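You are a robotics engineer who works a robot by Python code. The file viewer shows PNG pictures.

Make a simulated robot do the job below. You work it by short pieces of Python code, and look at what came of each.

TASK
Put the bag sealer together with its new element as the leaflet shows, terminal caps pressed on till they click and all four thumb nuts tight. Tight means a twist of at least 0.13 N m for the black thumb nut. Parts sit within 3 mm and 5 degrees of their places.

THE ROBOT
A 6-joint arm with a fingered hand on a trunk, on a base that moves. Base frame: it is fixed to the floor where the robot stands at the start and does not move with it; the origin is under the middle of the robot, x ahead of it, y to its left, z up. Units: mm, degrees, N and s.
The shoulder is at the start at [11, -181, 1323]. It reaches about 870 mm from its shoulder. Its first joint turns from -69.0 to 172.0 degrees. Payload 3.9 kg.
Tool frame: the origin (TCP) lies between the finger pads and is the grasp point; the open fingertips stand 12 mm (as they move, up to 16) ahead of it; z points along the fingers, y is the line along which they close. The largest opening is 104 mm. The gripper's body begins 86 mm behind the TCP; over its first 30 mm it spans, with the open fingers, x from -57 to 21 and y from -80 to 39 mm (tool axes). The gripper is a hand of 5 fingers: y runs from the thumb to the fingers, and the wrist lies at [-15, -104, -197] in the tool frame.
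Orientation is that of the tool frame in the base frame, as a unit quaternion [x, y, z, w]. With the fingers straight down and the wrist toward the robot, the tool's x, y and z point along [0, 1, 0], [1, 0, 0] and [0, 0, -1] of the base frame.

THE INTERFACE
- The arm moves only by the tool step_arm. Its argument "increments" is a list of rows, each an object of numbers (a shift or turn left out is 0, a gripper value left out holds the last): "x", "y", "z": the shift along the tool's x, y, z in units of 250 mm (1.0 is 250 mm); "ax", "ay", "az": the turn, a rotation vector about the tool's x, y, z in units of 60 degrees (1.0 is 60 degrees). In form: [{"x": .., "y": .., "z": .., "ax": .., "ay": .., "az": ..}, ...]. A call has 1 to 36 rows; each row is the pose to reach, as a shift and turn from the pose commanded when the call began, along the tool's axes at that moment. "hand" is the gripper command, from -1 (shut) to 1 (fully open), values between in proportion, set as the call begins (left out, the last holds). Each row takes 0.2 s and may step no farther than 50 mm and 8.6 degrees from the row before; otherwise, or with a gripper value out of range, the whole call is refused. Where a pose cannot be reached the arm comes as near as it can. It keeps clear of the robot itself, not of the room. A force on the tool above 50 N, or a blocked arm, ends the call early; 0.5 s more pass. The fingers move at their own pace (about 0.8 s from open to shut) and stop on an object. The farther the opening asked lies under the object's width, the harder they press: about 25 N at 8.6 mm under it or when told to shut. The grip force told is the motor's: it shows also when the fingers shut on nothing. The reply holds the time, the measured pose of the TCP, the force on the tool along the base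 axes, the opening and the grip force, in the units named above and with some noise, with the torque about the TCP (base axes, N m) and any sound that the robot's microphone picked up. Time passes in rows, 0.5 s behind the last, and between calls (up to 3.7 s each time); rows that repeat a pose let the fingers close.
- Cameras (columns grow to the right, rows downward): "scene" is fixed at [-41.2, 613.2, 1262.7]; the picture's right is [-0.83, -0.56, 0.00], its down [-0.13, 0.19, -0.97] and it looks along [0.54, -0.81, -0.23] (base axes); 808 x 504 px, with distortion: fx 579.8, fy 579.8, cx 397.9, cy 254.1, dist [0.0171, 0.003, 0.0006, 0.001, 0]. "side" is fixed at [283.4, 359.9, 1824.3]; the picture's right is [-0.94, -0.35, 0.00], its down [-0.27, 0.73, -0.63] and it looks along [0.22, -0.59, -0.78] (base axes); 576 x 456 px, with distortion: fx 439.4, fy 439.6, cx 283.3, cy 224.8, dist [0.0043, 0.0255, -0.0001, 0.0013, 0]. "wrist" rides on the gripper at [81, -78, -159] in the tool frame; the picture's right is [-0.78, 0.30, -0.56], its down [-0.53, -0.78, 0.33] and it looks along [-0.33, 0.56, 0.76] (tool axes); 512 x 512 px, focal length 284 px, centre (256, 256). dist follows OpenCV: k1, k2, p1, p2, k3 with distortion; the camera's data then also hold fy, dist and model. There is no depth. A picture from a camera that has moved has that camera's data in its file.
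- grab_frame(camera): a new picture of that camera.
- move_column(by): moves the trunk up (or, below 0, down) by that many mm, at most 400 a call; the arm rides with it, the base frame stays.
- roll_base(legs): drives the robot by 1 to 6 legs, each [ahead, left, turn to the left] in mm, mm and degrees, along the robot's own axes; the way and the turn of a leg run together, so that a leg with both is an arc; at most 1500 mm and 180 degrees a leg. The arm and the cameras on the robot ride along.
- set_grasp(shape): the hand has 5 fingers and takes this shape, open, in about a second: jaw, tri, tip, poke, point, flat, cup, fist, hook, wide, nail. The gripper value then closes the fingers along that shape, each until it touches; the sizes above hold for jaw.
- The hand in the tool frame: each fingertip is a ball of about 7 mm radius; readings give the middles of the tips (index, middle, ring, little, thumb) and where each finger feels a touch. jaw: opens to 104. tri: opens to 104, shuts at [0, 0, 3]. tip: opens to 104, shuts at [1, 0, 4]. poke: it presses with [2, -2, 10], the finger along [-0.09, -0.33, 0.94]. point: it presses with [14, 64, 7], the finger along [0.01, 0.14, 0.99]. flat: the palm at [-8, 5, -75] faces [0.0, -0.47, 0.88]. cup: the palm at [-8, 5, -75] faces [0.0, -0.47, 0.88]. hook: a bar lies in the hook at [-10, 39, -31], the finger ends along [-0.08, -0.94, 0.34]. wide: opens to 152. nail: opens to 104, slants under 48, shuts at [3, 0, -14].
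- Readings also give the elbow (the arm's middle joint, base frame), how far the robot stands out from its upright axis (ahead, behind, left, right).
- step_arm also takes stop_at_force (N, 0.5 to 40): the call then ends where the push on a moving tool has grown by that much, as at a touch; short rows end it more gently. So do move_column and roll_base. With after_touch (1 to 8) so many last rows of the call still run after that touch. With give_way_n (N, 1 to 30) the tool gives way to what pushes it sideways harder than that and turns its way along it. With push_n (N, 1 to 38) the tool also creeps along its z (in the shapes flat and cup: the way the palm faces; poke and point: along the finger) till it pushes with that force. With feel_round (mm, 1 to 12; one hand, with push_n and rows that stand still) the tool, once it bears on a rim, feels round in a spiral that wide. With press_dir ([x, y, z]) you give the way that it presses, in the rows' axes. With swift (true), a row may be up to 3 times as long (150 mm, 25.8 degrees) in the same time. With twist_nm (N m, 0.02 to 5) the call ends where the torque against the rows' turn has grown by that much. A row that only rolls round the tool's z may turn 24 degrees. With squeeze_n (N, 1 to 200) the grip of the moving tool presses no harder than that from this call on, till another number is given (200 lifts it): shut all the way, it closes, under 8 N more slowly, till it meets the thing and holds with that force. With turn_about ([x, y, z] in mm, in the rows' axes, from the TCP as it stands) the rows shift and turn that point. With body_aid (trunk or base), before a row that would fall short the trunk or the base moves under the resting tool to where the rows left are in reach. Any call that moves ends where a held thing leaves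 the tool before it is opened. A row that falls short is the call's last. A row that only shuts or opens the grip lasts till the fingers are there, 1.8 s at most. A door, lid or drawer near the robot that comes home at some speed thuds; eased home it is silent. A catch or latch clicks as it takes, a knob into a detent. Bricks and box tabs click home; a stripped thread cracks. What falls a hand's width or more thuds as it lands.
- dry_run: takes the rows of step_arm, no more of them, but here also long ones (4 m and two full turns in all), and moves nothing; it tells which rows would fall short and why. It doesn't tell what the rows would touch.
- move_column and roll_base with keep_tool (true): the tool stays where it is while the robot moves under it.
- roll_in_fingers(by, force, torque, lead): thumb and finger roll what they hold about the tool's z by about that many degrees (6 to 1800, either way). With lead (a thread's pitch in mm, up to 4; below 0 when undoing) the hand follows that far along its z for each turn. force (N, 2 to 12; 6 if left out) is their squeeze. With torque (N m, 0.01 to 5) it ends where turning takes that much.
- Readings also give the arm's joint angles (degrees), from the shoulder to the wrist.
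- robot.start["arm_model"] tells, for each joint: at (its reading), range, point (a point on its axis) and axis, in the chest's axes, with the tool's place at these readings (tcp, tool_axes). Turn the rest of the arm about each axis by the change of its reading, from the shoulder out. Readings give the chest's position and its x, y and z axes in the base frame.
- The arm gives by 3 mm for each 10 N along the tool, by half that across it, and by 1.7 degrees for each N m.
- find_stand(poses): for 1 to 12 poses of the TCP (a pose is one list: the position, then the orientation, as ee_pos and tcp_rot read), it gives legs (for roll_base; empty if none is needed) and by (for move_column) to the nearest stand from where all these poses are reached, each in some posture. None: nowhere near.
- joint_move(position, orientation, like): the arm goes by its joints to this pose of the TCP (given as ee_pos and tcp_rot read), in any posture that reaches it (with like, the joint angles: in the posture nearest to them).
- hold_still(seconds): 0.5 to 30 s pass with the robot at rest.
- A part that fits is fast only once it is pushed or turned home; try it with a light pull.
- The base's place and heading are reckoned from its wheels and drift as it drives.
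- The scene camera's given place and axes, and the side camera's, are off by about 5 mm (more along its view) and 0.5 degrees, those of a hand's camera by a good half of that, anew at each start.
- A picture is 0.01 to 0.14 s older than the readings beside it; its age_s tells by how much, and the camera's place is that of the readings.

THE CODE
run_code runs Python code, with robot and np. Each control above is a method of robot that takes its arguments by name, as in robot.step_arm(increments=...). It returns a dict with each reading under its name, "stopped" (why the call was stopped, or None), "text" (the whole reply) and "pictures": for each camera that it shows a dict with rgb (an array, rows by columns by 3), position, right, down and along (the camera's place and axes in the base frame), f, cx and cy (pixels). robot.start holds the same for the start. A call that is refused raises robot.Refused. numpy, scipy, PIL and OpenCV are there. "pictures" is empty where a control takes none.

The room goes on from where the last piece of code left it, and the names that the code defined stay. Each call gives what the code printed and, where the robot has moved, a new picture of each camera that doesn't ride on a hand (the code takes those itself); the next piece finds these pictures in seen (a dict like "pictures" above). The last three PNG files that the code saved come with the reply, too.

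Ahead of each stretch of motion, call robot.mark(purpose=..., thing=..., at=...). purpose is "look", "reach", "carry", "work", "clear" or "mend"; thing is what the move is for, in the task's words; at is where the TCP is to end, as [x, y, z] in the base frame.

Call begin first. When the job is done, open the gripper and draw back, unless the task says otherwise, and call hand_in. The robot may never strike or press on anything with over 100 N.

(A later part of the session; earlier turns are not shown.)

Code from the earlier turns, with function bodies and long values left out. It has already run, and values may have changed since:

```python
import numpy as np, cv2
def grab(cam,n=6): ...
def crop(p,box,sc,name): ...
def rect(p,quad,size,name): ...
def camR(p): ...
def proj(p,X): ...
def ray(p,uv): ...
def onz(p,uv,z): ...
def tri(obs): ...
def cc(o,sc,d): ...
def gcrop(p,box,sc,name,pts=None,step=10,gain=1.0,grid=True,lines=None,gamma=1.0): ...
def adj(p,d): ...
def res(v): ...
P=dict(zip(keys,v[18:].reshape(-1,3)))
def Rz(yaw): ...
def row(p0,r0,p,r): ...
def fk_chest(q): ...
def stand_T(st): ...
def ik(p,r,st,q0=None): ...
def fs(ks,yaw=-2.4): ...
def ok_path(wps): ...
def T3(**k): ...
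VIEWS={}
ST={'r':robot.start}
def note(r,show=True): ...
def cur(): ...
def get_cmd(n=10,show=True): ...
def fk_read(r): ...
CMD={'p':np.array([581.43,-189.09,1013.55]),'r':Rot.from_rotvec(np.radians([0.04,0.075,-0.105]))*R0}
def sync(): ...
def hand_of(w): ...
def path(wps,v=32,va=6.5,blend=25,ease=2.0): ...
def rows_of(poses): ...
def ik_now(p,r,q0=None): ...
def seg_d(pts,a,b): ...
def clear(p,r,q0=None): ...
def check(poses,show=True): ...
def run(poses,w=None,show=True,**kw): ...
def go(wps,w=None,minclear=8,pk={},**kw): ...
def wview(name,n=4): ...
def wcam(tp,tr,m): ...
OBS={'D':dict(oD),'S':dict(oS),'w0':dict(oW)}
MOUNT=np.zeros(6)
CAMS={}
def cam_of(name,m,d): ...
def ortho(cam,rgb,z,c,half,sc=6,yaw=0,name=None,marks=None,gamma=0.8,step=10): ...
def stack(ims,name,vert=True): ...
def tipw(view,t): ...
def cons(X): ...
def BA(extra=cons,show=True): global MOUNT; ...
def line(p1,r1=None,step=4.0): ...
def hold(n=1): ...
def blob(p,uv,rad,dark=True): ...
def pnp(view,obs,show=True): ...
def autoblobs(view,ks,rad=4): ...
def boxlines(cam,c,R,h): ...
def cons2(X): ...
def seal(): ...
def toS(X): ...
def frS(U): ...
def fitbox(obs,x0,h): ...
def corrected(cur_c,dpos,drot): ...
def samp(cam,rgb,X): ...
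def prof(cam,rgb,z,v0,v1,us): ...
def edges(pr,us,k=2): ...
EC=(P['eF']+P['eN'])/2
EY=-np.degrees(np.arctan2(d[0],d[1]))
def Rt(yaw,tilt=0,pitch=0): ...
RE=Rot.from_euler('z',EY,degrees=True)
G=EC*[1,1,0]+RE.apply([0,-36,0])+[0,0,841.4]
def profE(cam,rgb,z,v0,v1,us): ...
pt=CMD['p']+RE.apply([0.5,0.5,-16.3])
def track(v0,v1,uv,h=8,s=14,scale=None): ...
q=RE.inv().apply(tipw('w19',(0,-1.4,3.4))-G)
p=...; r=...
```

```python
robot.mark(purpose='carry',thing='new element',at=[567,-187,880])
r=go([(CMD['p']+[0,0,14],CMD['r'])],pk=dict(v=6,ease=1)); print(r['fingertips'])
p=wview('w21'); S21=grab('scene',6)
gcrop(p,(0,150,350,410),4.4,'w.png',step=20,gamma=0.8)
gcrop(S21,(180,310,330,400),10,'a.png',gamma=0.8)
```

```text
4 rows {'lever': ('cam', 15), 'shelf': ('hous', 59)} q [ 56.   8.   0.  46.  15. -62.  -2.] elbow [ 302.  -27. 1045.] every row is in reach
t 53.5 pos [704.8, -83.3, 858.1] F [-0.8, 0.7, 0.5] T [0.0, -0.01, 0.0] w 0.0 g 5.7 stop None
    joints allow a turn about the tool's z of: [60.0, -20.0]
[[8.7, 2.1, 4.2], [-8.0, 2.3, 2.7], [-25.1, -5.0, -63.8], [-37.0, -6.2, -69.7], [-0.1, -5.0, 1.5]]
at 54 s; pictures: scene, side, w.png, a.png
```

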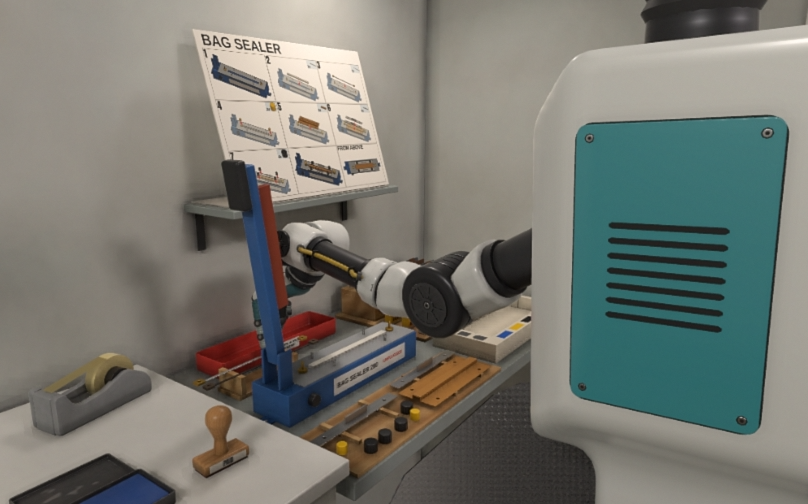

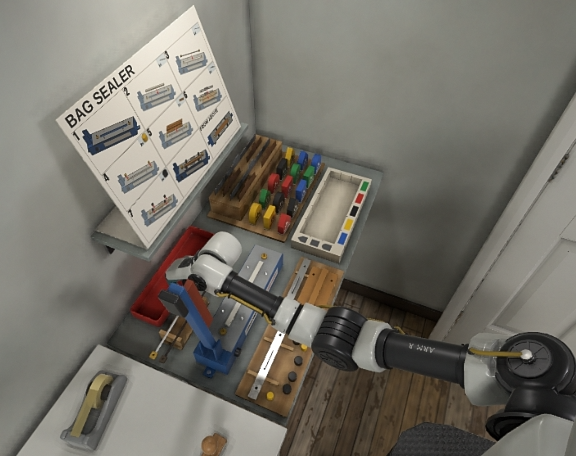

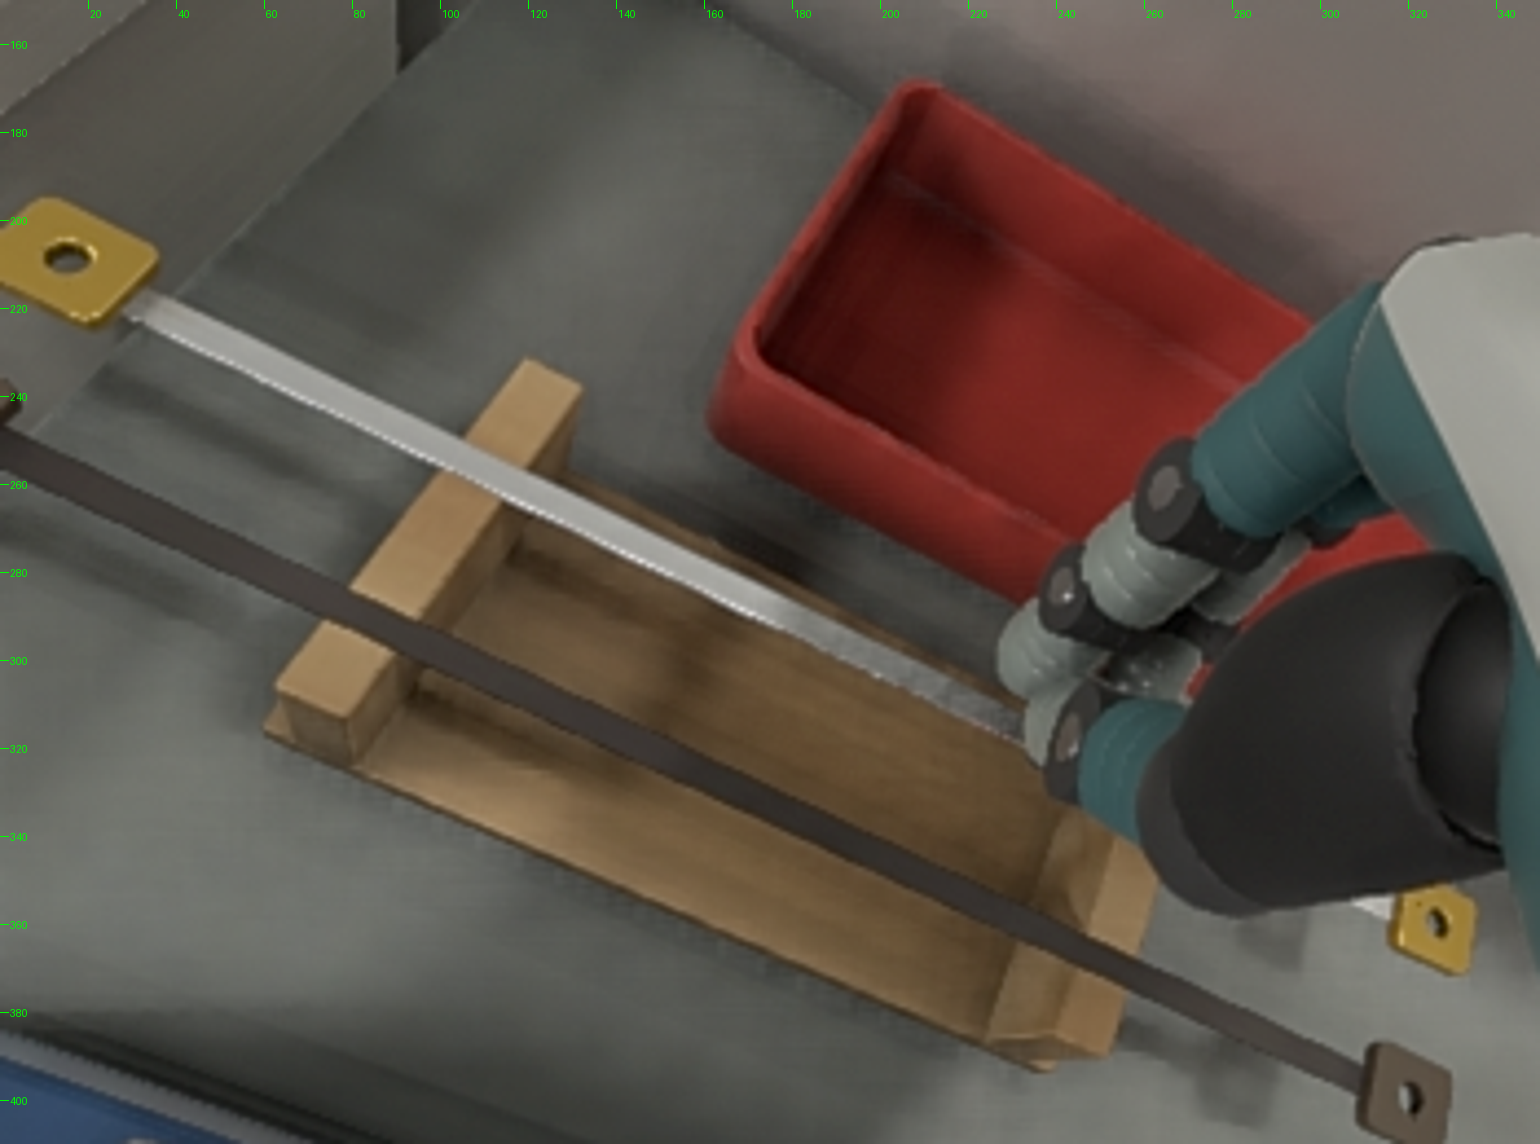

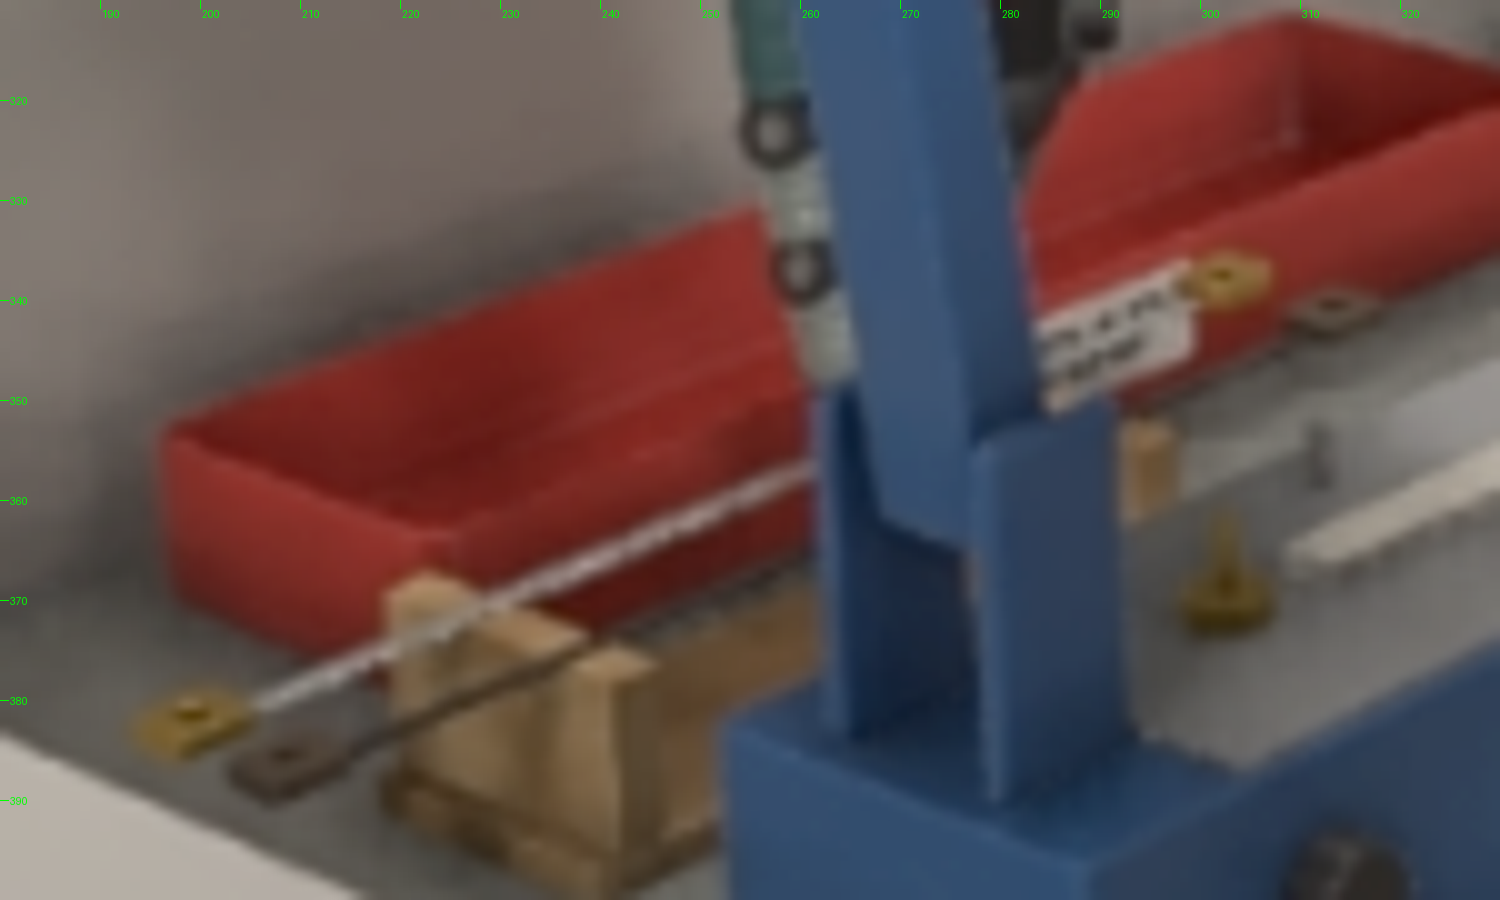

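```python
OBS['w21']={'oF':np.array([320.4,399.5])}; c21=pnp('w21',OBS['w21'])
eN=onz(c21,(15.2,208.4),844.2); eF=onz(c21,(326.3,359.9),844.2); print(eN,eF,np.linalg.norm(eN-eF))
gq=eF+(eN-eF)*82/236; print(gq-G)
robot.mark(purpose='mend',thing='new element',at=[705,-84,842.6])
pt=CMD['p']+[(gq-G)[0]+0.7,0,-16.1]
r=run([(CMD['p']+[0,0,d],CMD['r']) for d in (0,-2)]+[(pt+[0,0,d],CMD['r']) for d in (9,4,1,0)],w=15); print(r['fingertips'])
p=wview('w22')
gcrop(p,(0,150,350,420),4.4,'w.png',step=20,gamma=0.8,pts=proj(cam_of('w22',MOUNT,np.zeros(6)),[eN,eF,P['oF']]))
```

```text
w21 [-1.46 -0.3   0.06 -0.01  0.01 -0.03] {'oF': [0.0, 0.1]}
[704.88  70.32 844.2 ] [ 698.03 -165.33  844.2 ] 235.7464577903782
[-3.95  0.57  2.8 ]
t 55.8 pos [703.1, -85.0, 842.5] F [0.4, 0.3, 0.7] T [0.04, -0.04, 0.02] w 15.8 g 0.0 stop None
    joints allow a turn about the tool's z of: [60.0, -20.0]
[[9.4, 13.5, 3.8], [-9.1, 15.4, 4.2], [-24.7, -7.1, -56.2], [-35.1, -9.3, -62.2], [-0.1, -14.5, 2.5]]
at 56 s; pictures: scene, side, w.png
```

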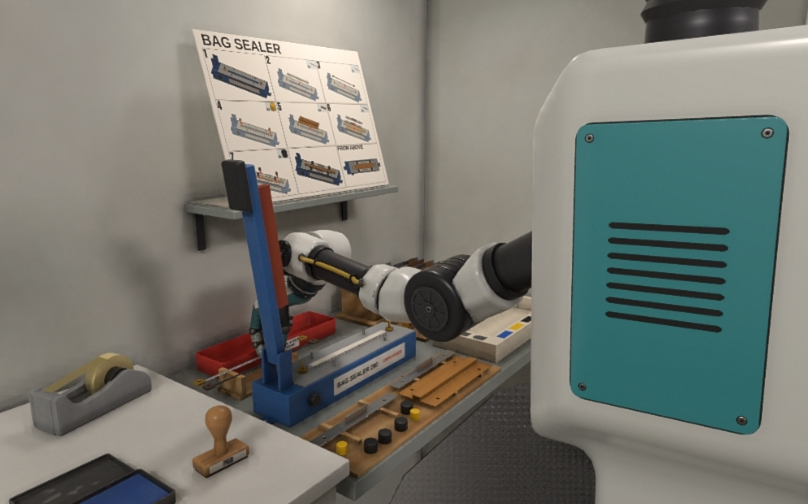

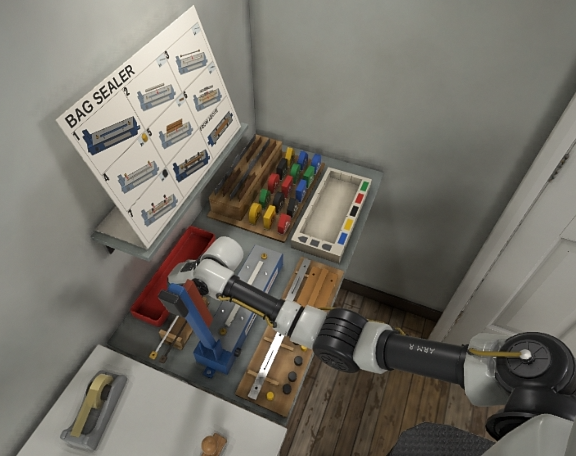

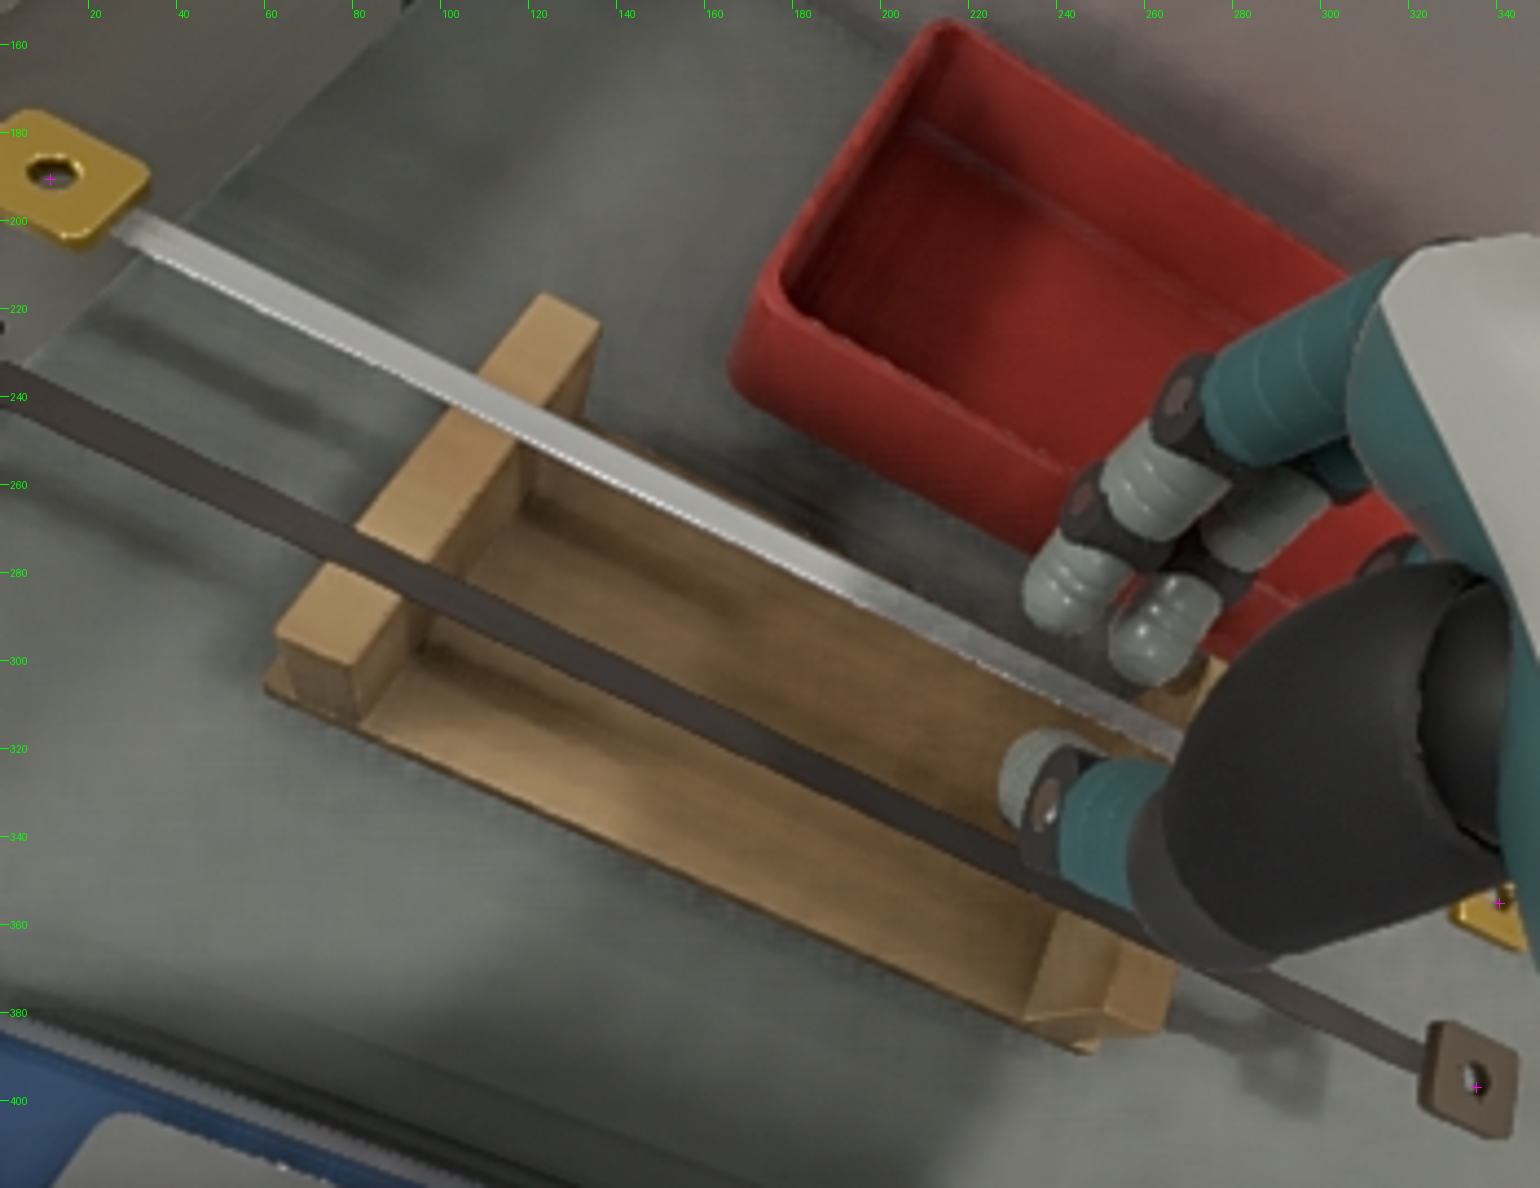

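```python
r=run(hold(4),w=0,squeeze_n=5); print(r['fingertips'])
p=wview('w23'); gcrop(p,(0,150,350,420),4.4,'w.png',step=20,gamma=0.8)
```

```text
t 58.0 pos [703.2, -85.1, 842.5] F [-0.8, -0.7, -0.9] T [0.02, 0.01, 0.0] w 0.0 g 4.8 stop None
    mean force: [0.17, 0.04, 0.05]
    joints allow a turn about the tool's z of: [60.0, -20.0]
[[8.3, 1.7, 4.7], [-8.6, 3.4, 3.1], [-25.1, -6.3, -57.7], [-35.7, -8.4, -64.6], [-0.6, -4.1, 1.8]]
at 58 s; pictures: scene, side, w.png
```

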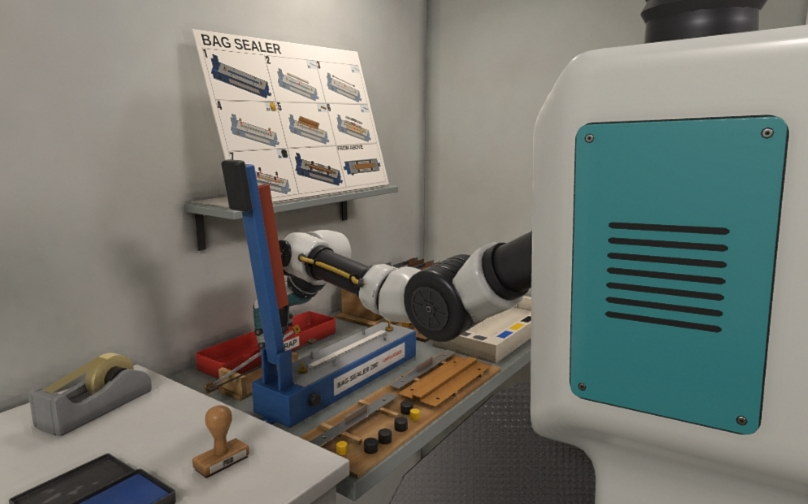

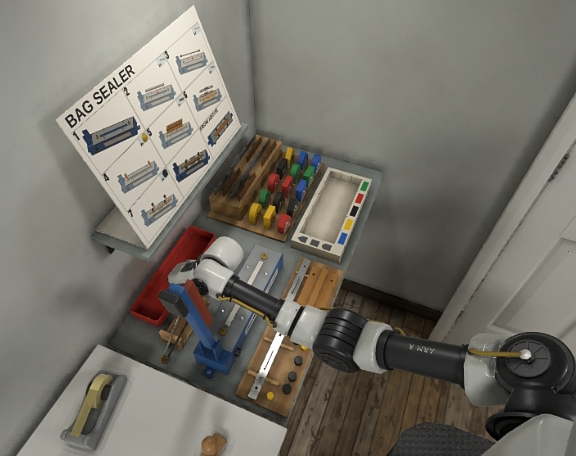

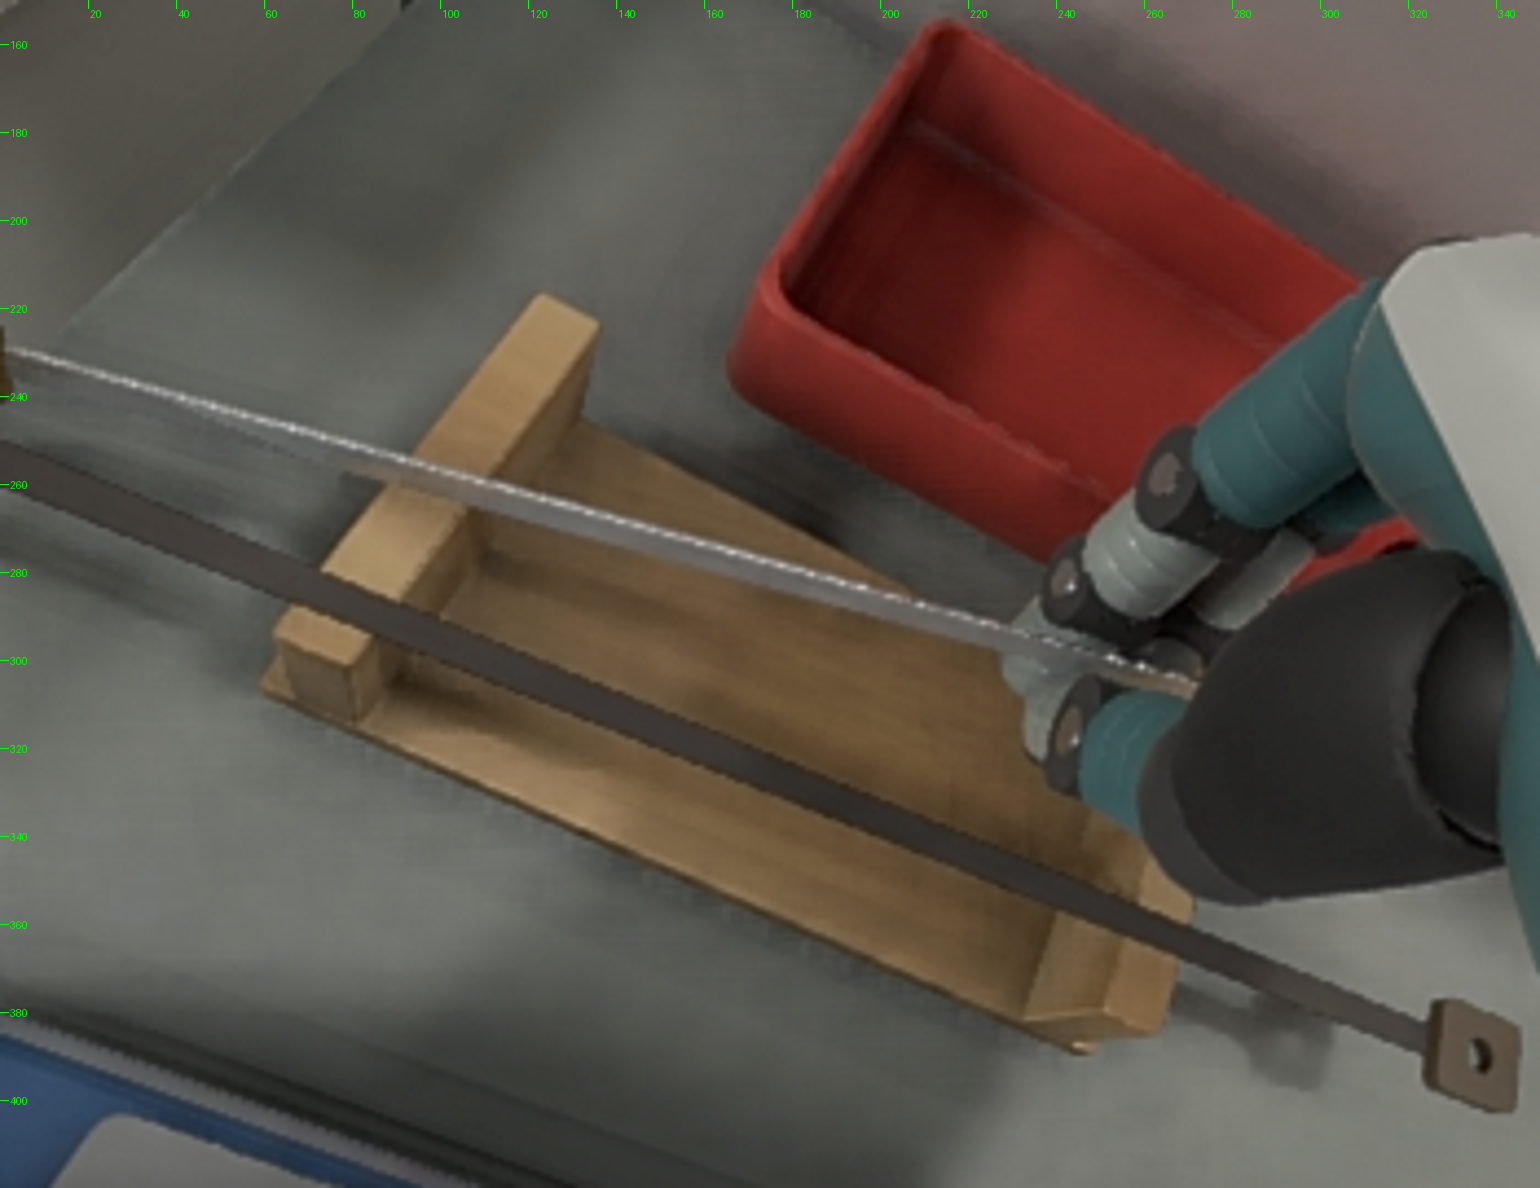

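```python
S23=grab('scene',12); D23=grab('side',12)
gcrop(S23,(185,305,330,405),10.5,'a.png',gamma=0.75)
gcrop(D23,(135,255,225,375),12,'b.png',gamma=0.75)
gcrop(VIEWS['w23'],(200,250,300,340),14,'w.png',gamma=0.75)
```

```text
at 58 s; pictures: a.png, b.png, w.png
```

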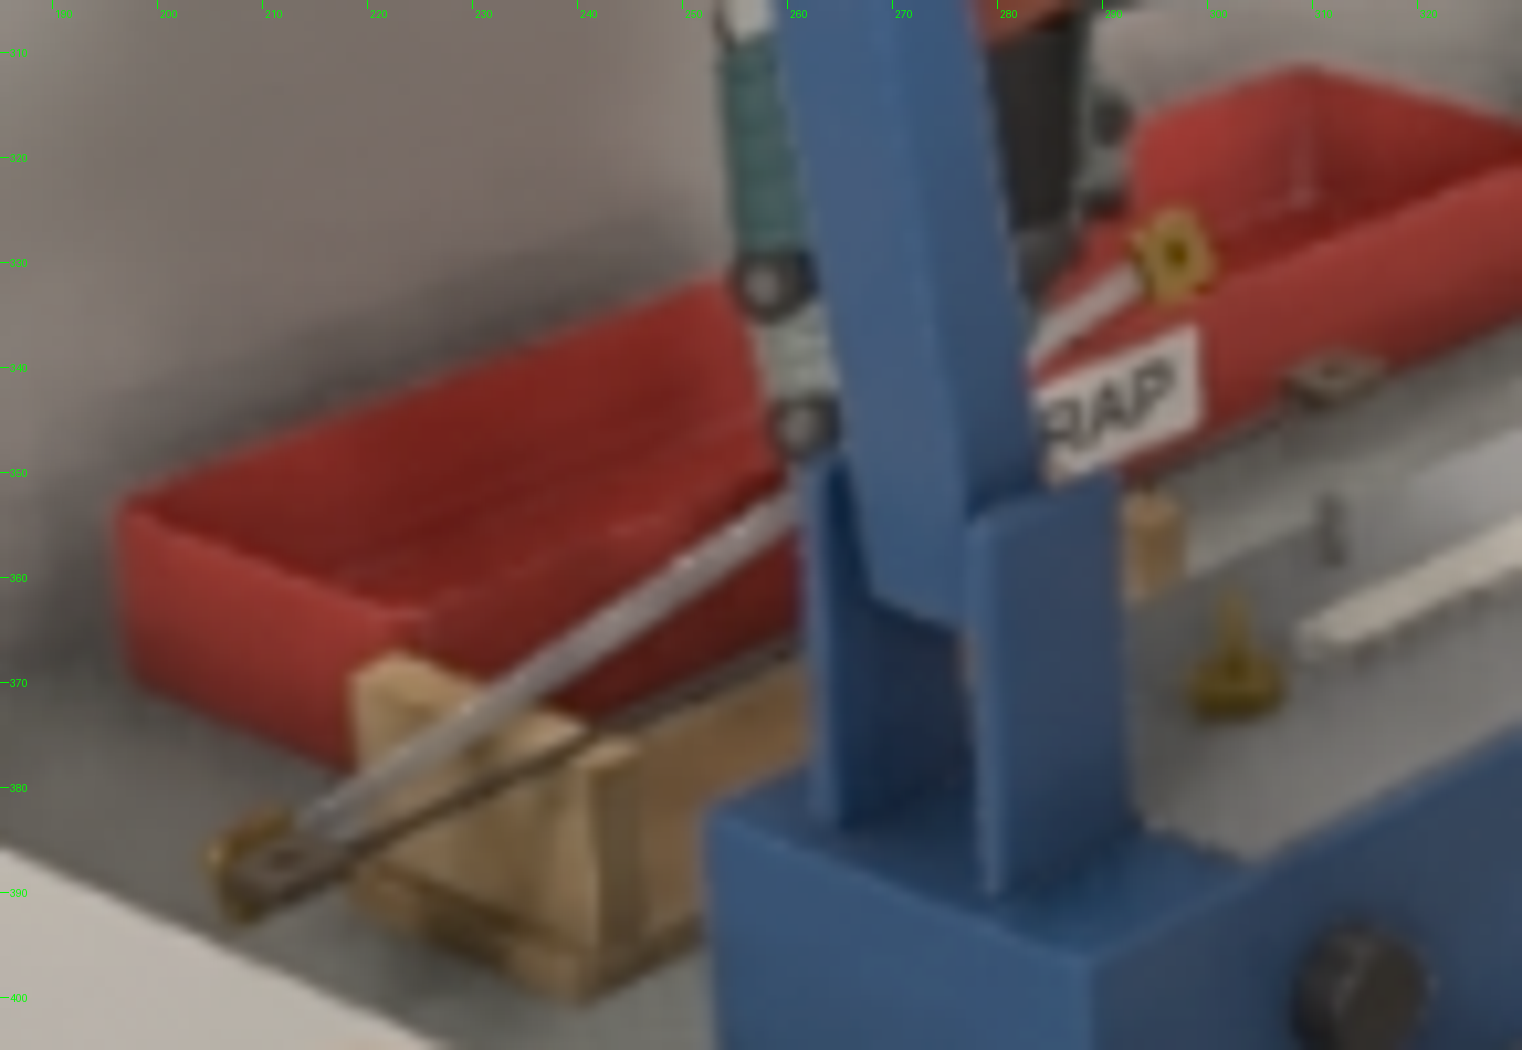

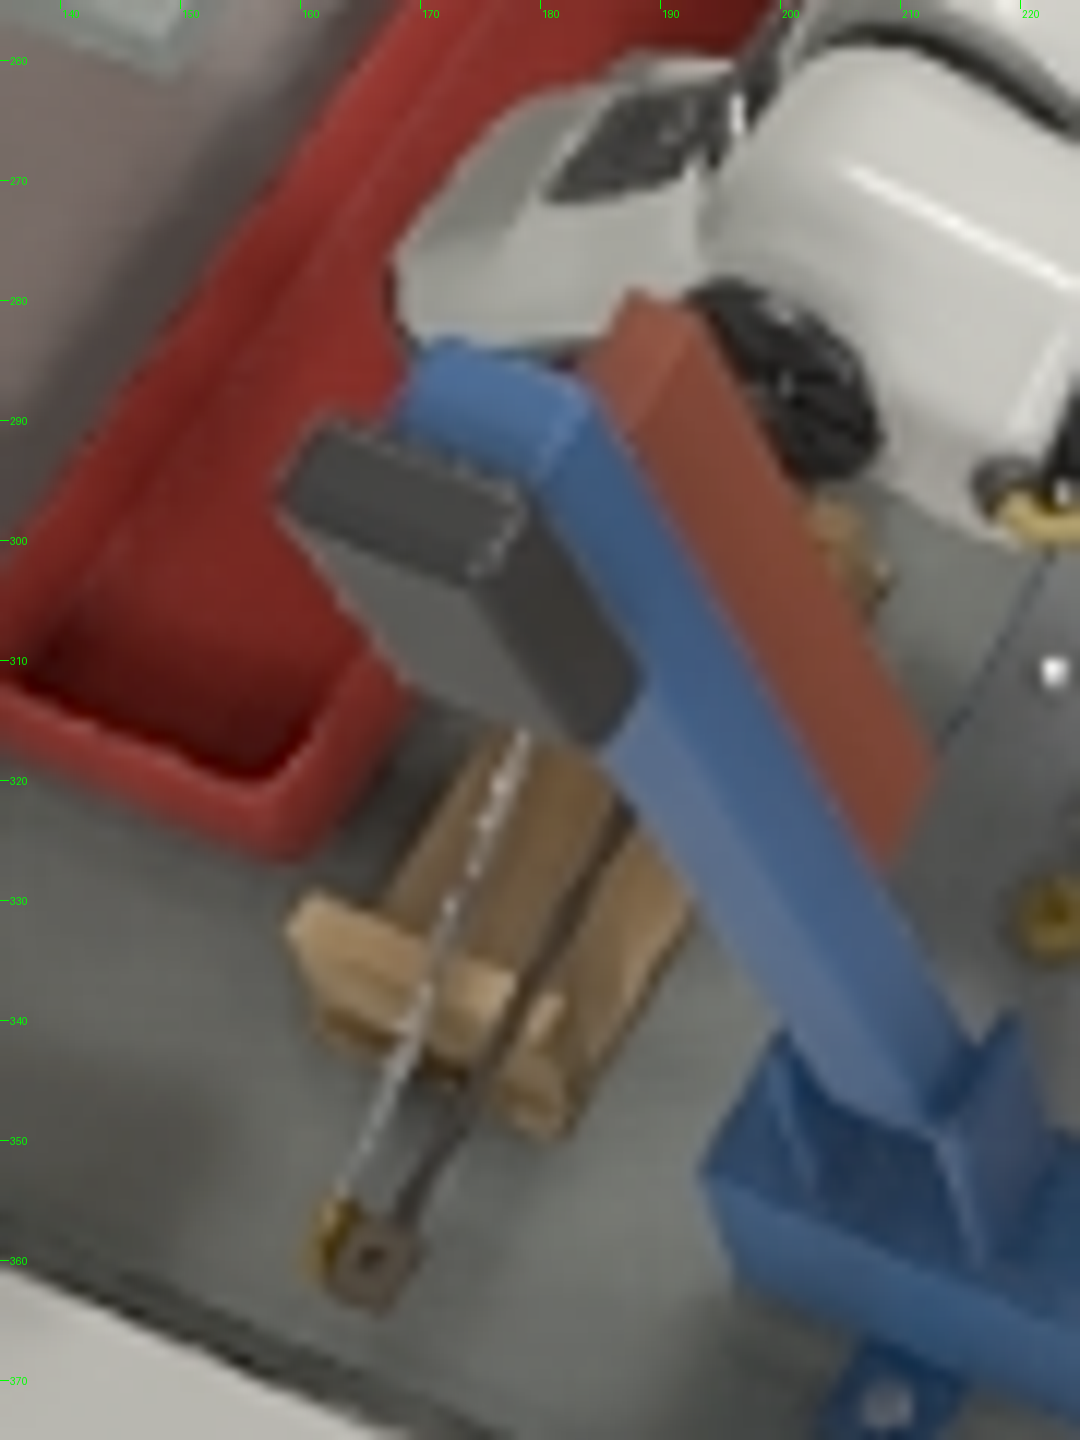

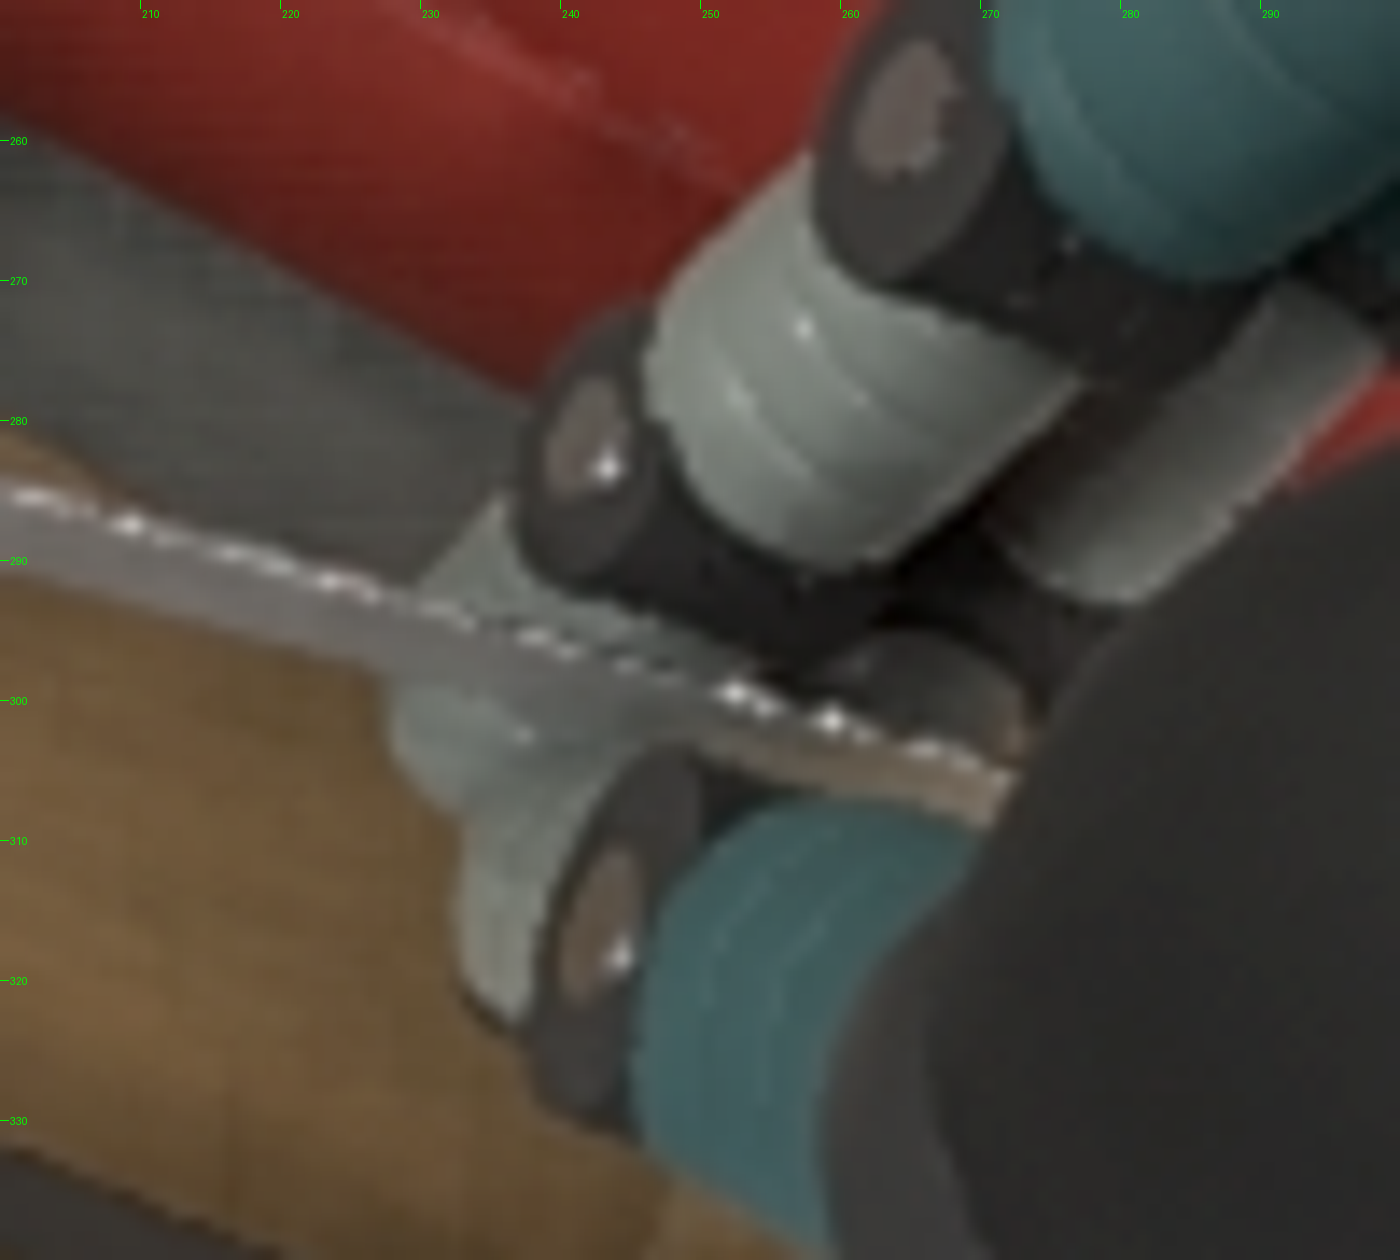

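```python
CR=np.array([0,0,-8.])
c0=CMD['p']+CMD['r'].apply(CR)
def cr(d,tilt,pitch): R=Rt(EY,tilt,pitch); return (c0+RE.apply(d)-R.apply(CR),R)
wps=[cr((0,-3,13),8,0),cr((0,-49,13),1,6)]
ps=path(wps,v=5,va=1.2,blend=4,ease=1.5); check(ps)
fin=cr((0,-49,-13),1,6); print(clear(*fin)[:3])
robot.mark(purpose='mend',thing='new element',at=list(fin[0]))
r=run(ps,stop_at_force=4); print(r['fingertips'])
p=wview('w24'); S24=grab('scene',8)
gcrop(p,(0,150,350,440),4.4,'w.png',step=20,gamma=0.8)
gcrop(S24,(195,300,340,400),10.5,'a.png',gamma=0.75)
```

```text
14 rows {'lever': ('cam', 13), 'shelf': ('hous', 36)} q [ 65.  10.   0.  27.  10. -60.  -8.] elbow [ 326.  -38. 1096.] every row is in reach
(array([ 70.18,   9.94,   0.  ,  12.74,   9.79, -49.73,  -9.62]), np.float64(1.2231883678859095), {'lever': ('cam', 43), 'shelf': ('hous', 44)})
t 61.8 pos [701.5, -133.8, 855.8] F [-0.2, -0.7, -0.5] T [-0.03, 0.01, 0.0] w 0.0 g 5.4 stop None
    joints allow a turn about the tool's z of: [40.0, -10.0]
cmd [ 699.25 -133.78  855.7 ] rot err [ 1.14  5.96 -2.5 ] rms 0.5799089147950056
[[8.3, 1.7, 4.7], [-8.6, 3.4, 3.1], [-25.2, -5.2, -64.4], [-36.8, -5.2, -68.4], [-0.6, -4.1, 1.8]]
at 62 s; pictures: scene, side, w.png, a.png
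```

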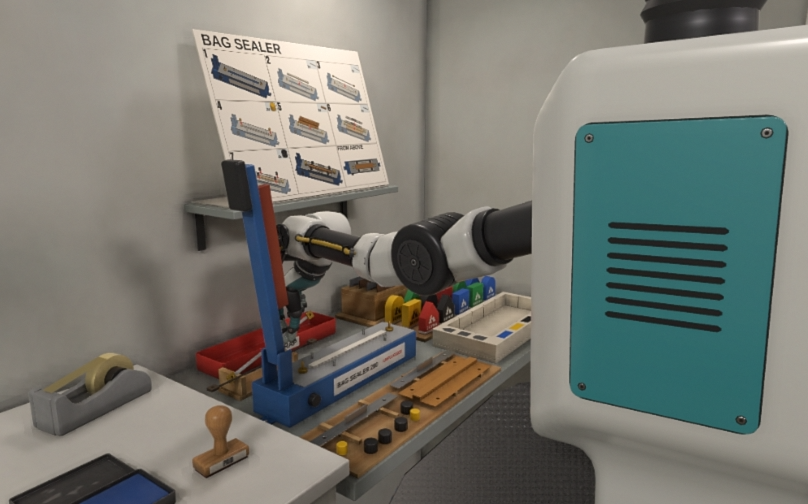

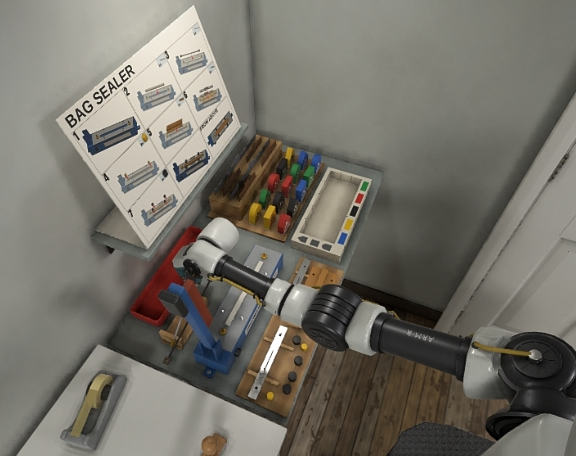

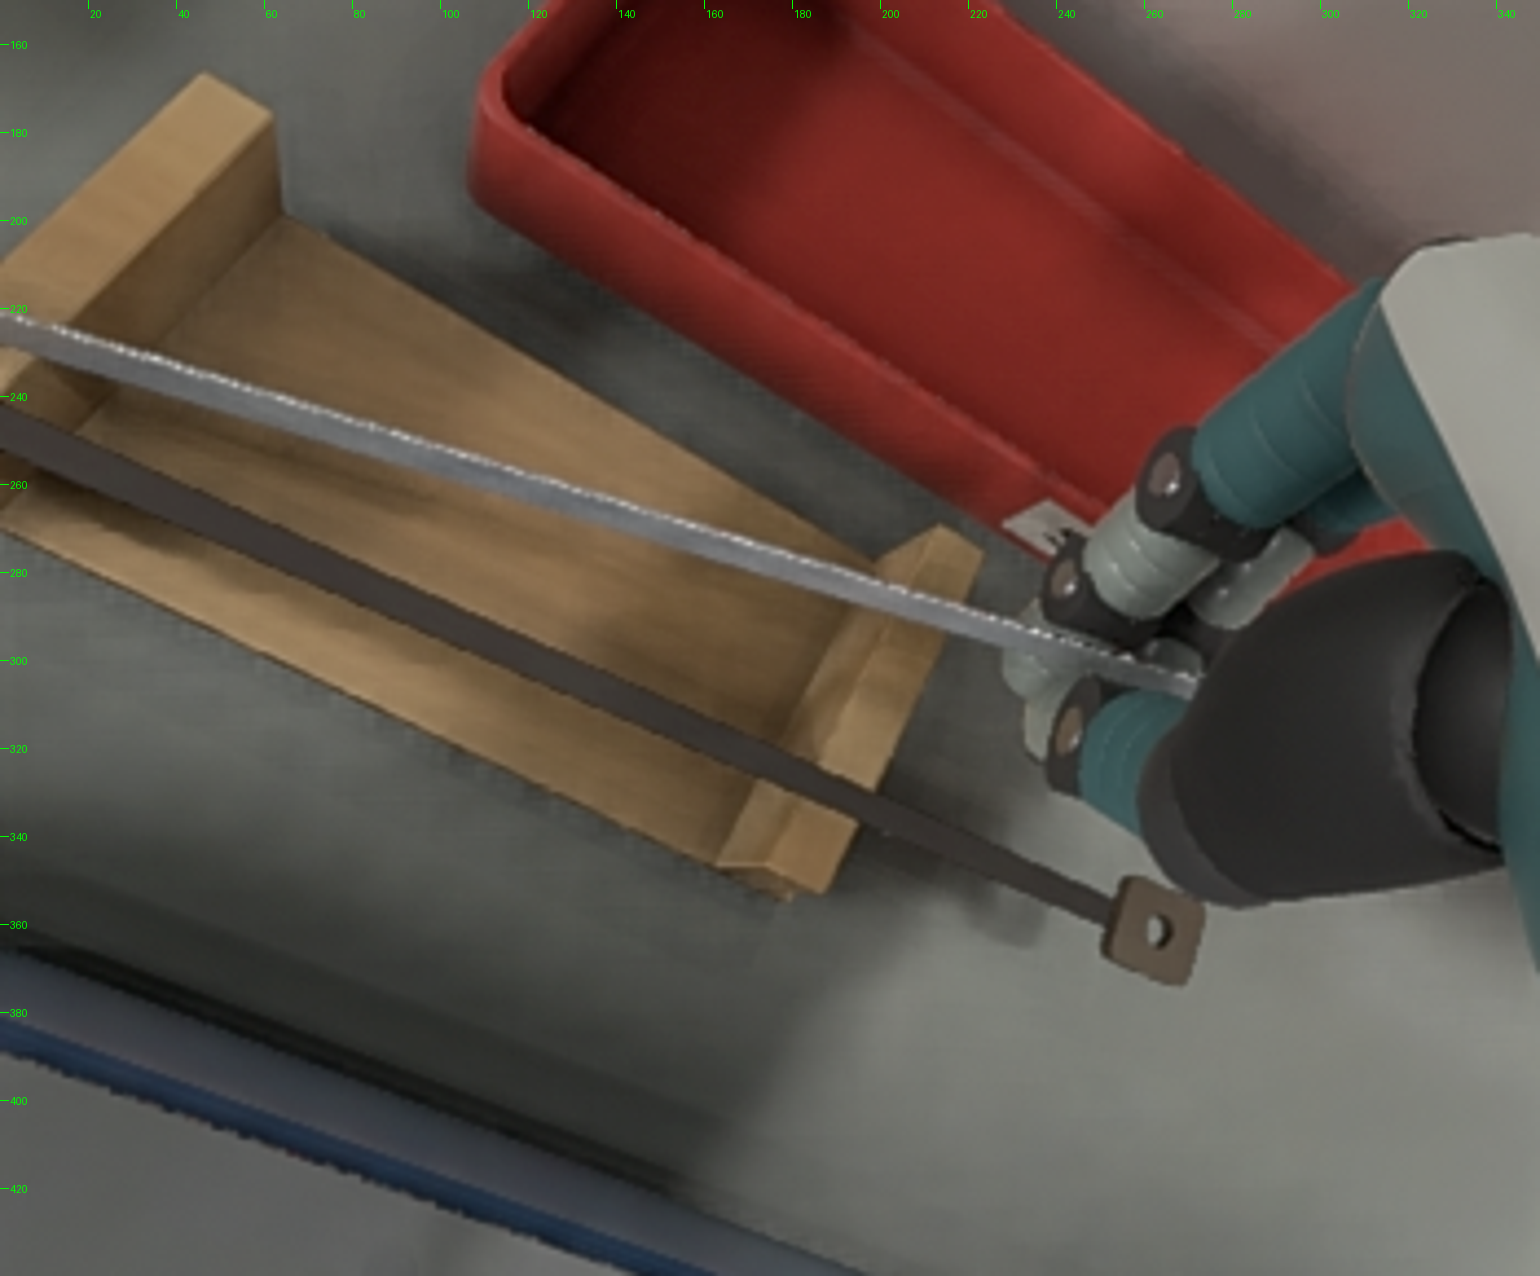

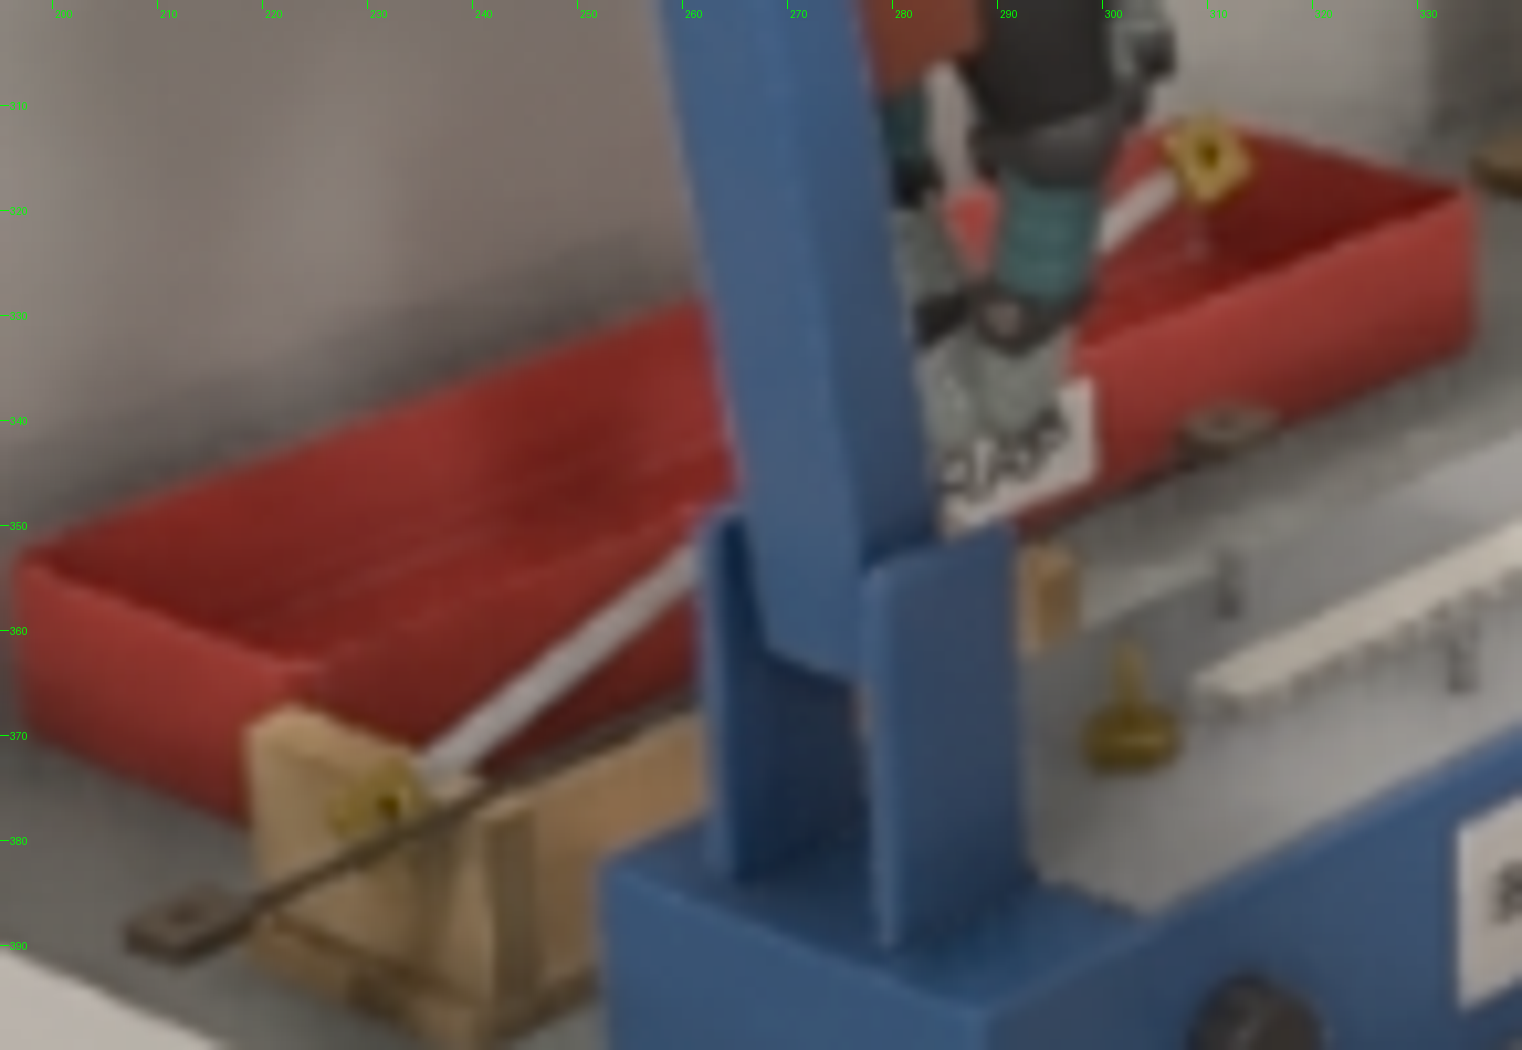

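```python
Rn=Rt(EY,1,4)
pt=CMD['p']+RE.apply([2.5,0.5,-22.5])
ps=path([(pt,Rn)],v=5,va=1.2,blend=3,ease=1.5); w_,tx=check(ps); assert 'every' in tx
r=run(ps,stop_at_force=3)
p=wview('w25'); S25=grab('scene',8)
gcrop(p,(0,150,370,440),4.2,'w.png',step=20,gamma=0.8)
gcrop(S25,(195,300,340,400),10.5,'a.png',gamma=0.75)
```

```text
7 rows {'lever': ('cam', 39), 'shelf': ('hous', 38)} q [ 64.  10.   0.  25.  10. -54.  -8.] elbow [ 324.  -37. 1090.] every row is in reach
t 64.0 pos [701.9, -131.9, 833.3] F [0.7, 0.3, 0.1] T [0.02, -0.03, 0.0] w 0.0 g 4.6 stop stopped in row 7: the held thing left the tool; the commanded pose is now the measured one
    joints allow a turn about the tool's z of: [40.0, 0.0]
    stopped in row 7: the held thing left the tool; the commanded pose is now the measured one
cmd [ 701.91 -132.69  833.3 ] rot err [ 1.29  3.98 -2.56] rms 0.5781342330125265
at 64 s; pictures: scene, side, w.png, a.png
```

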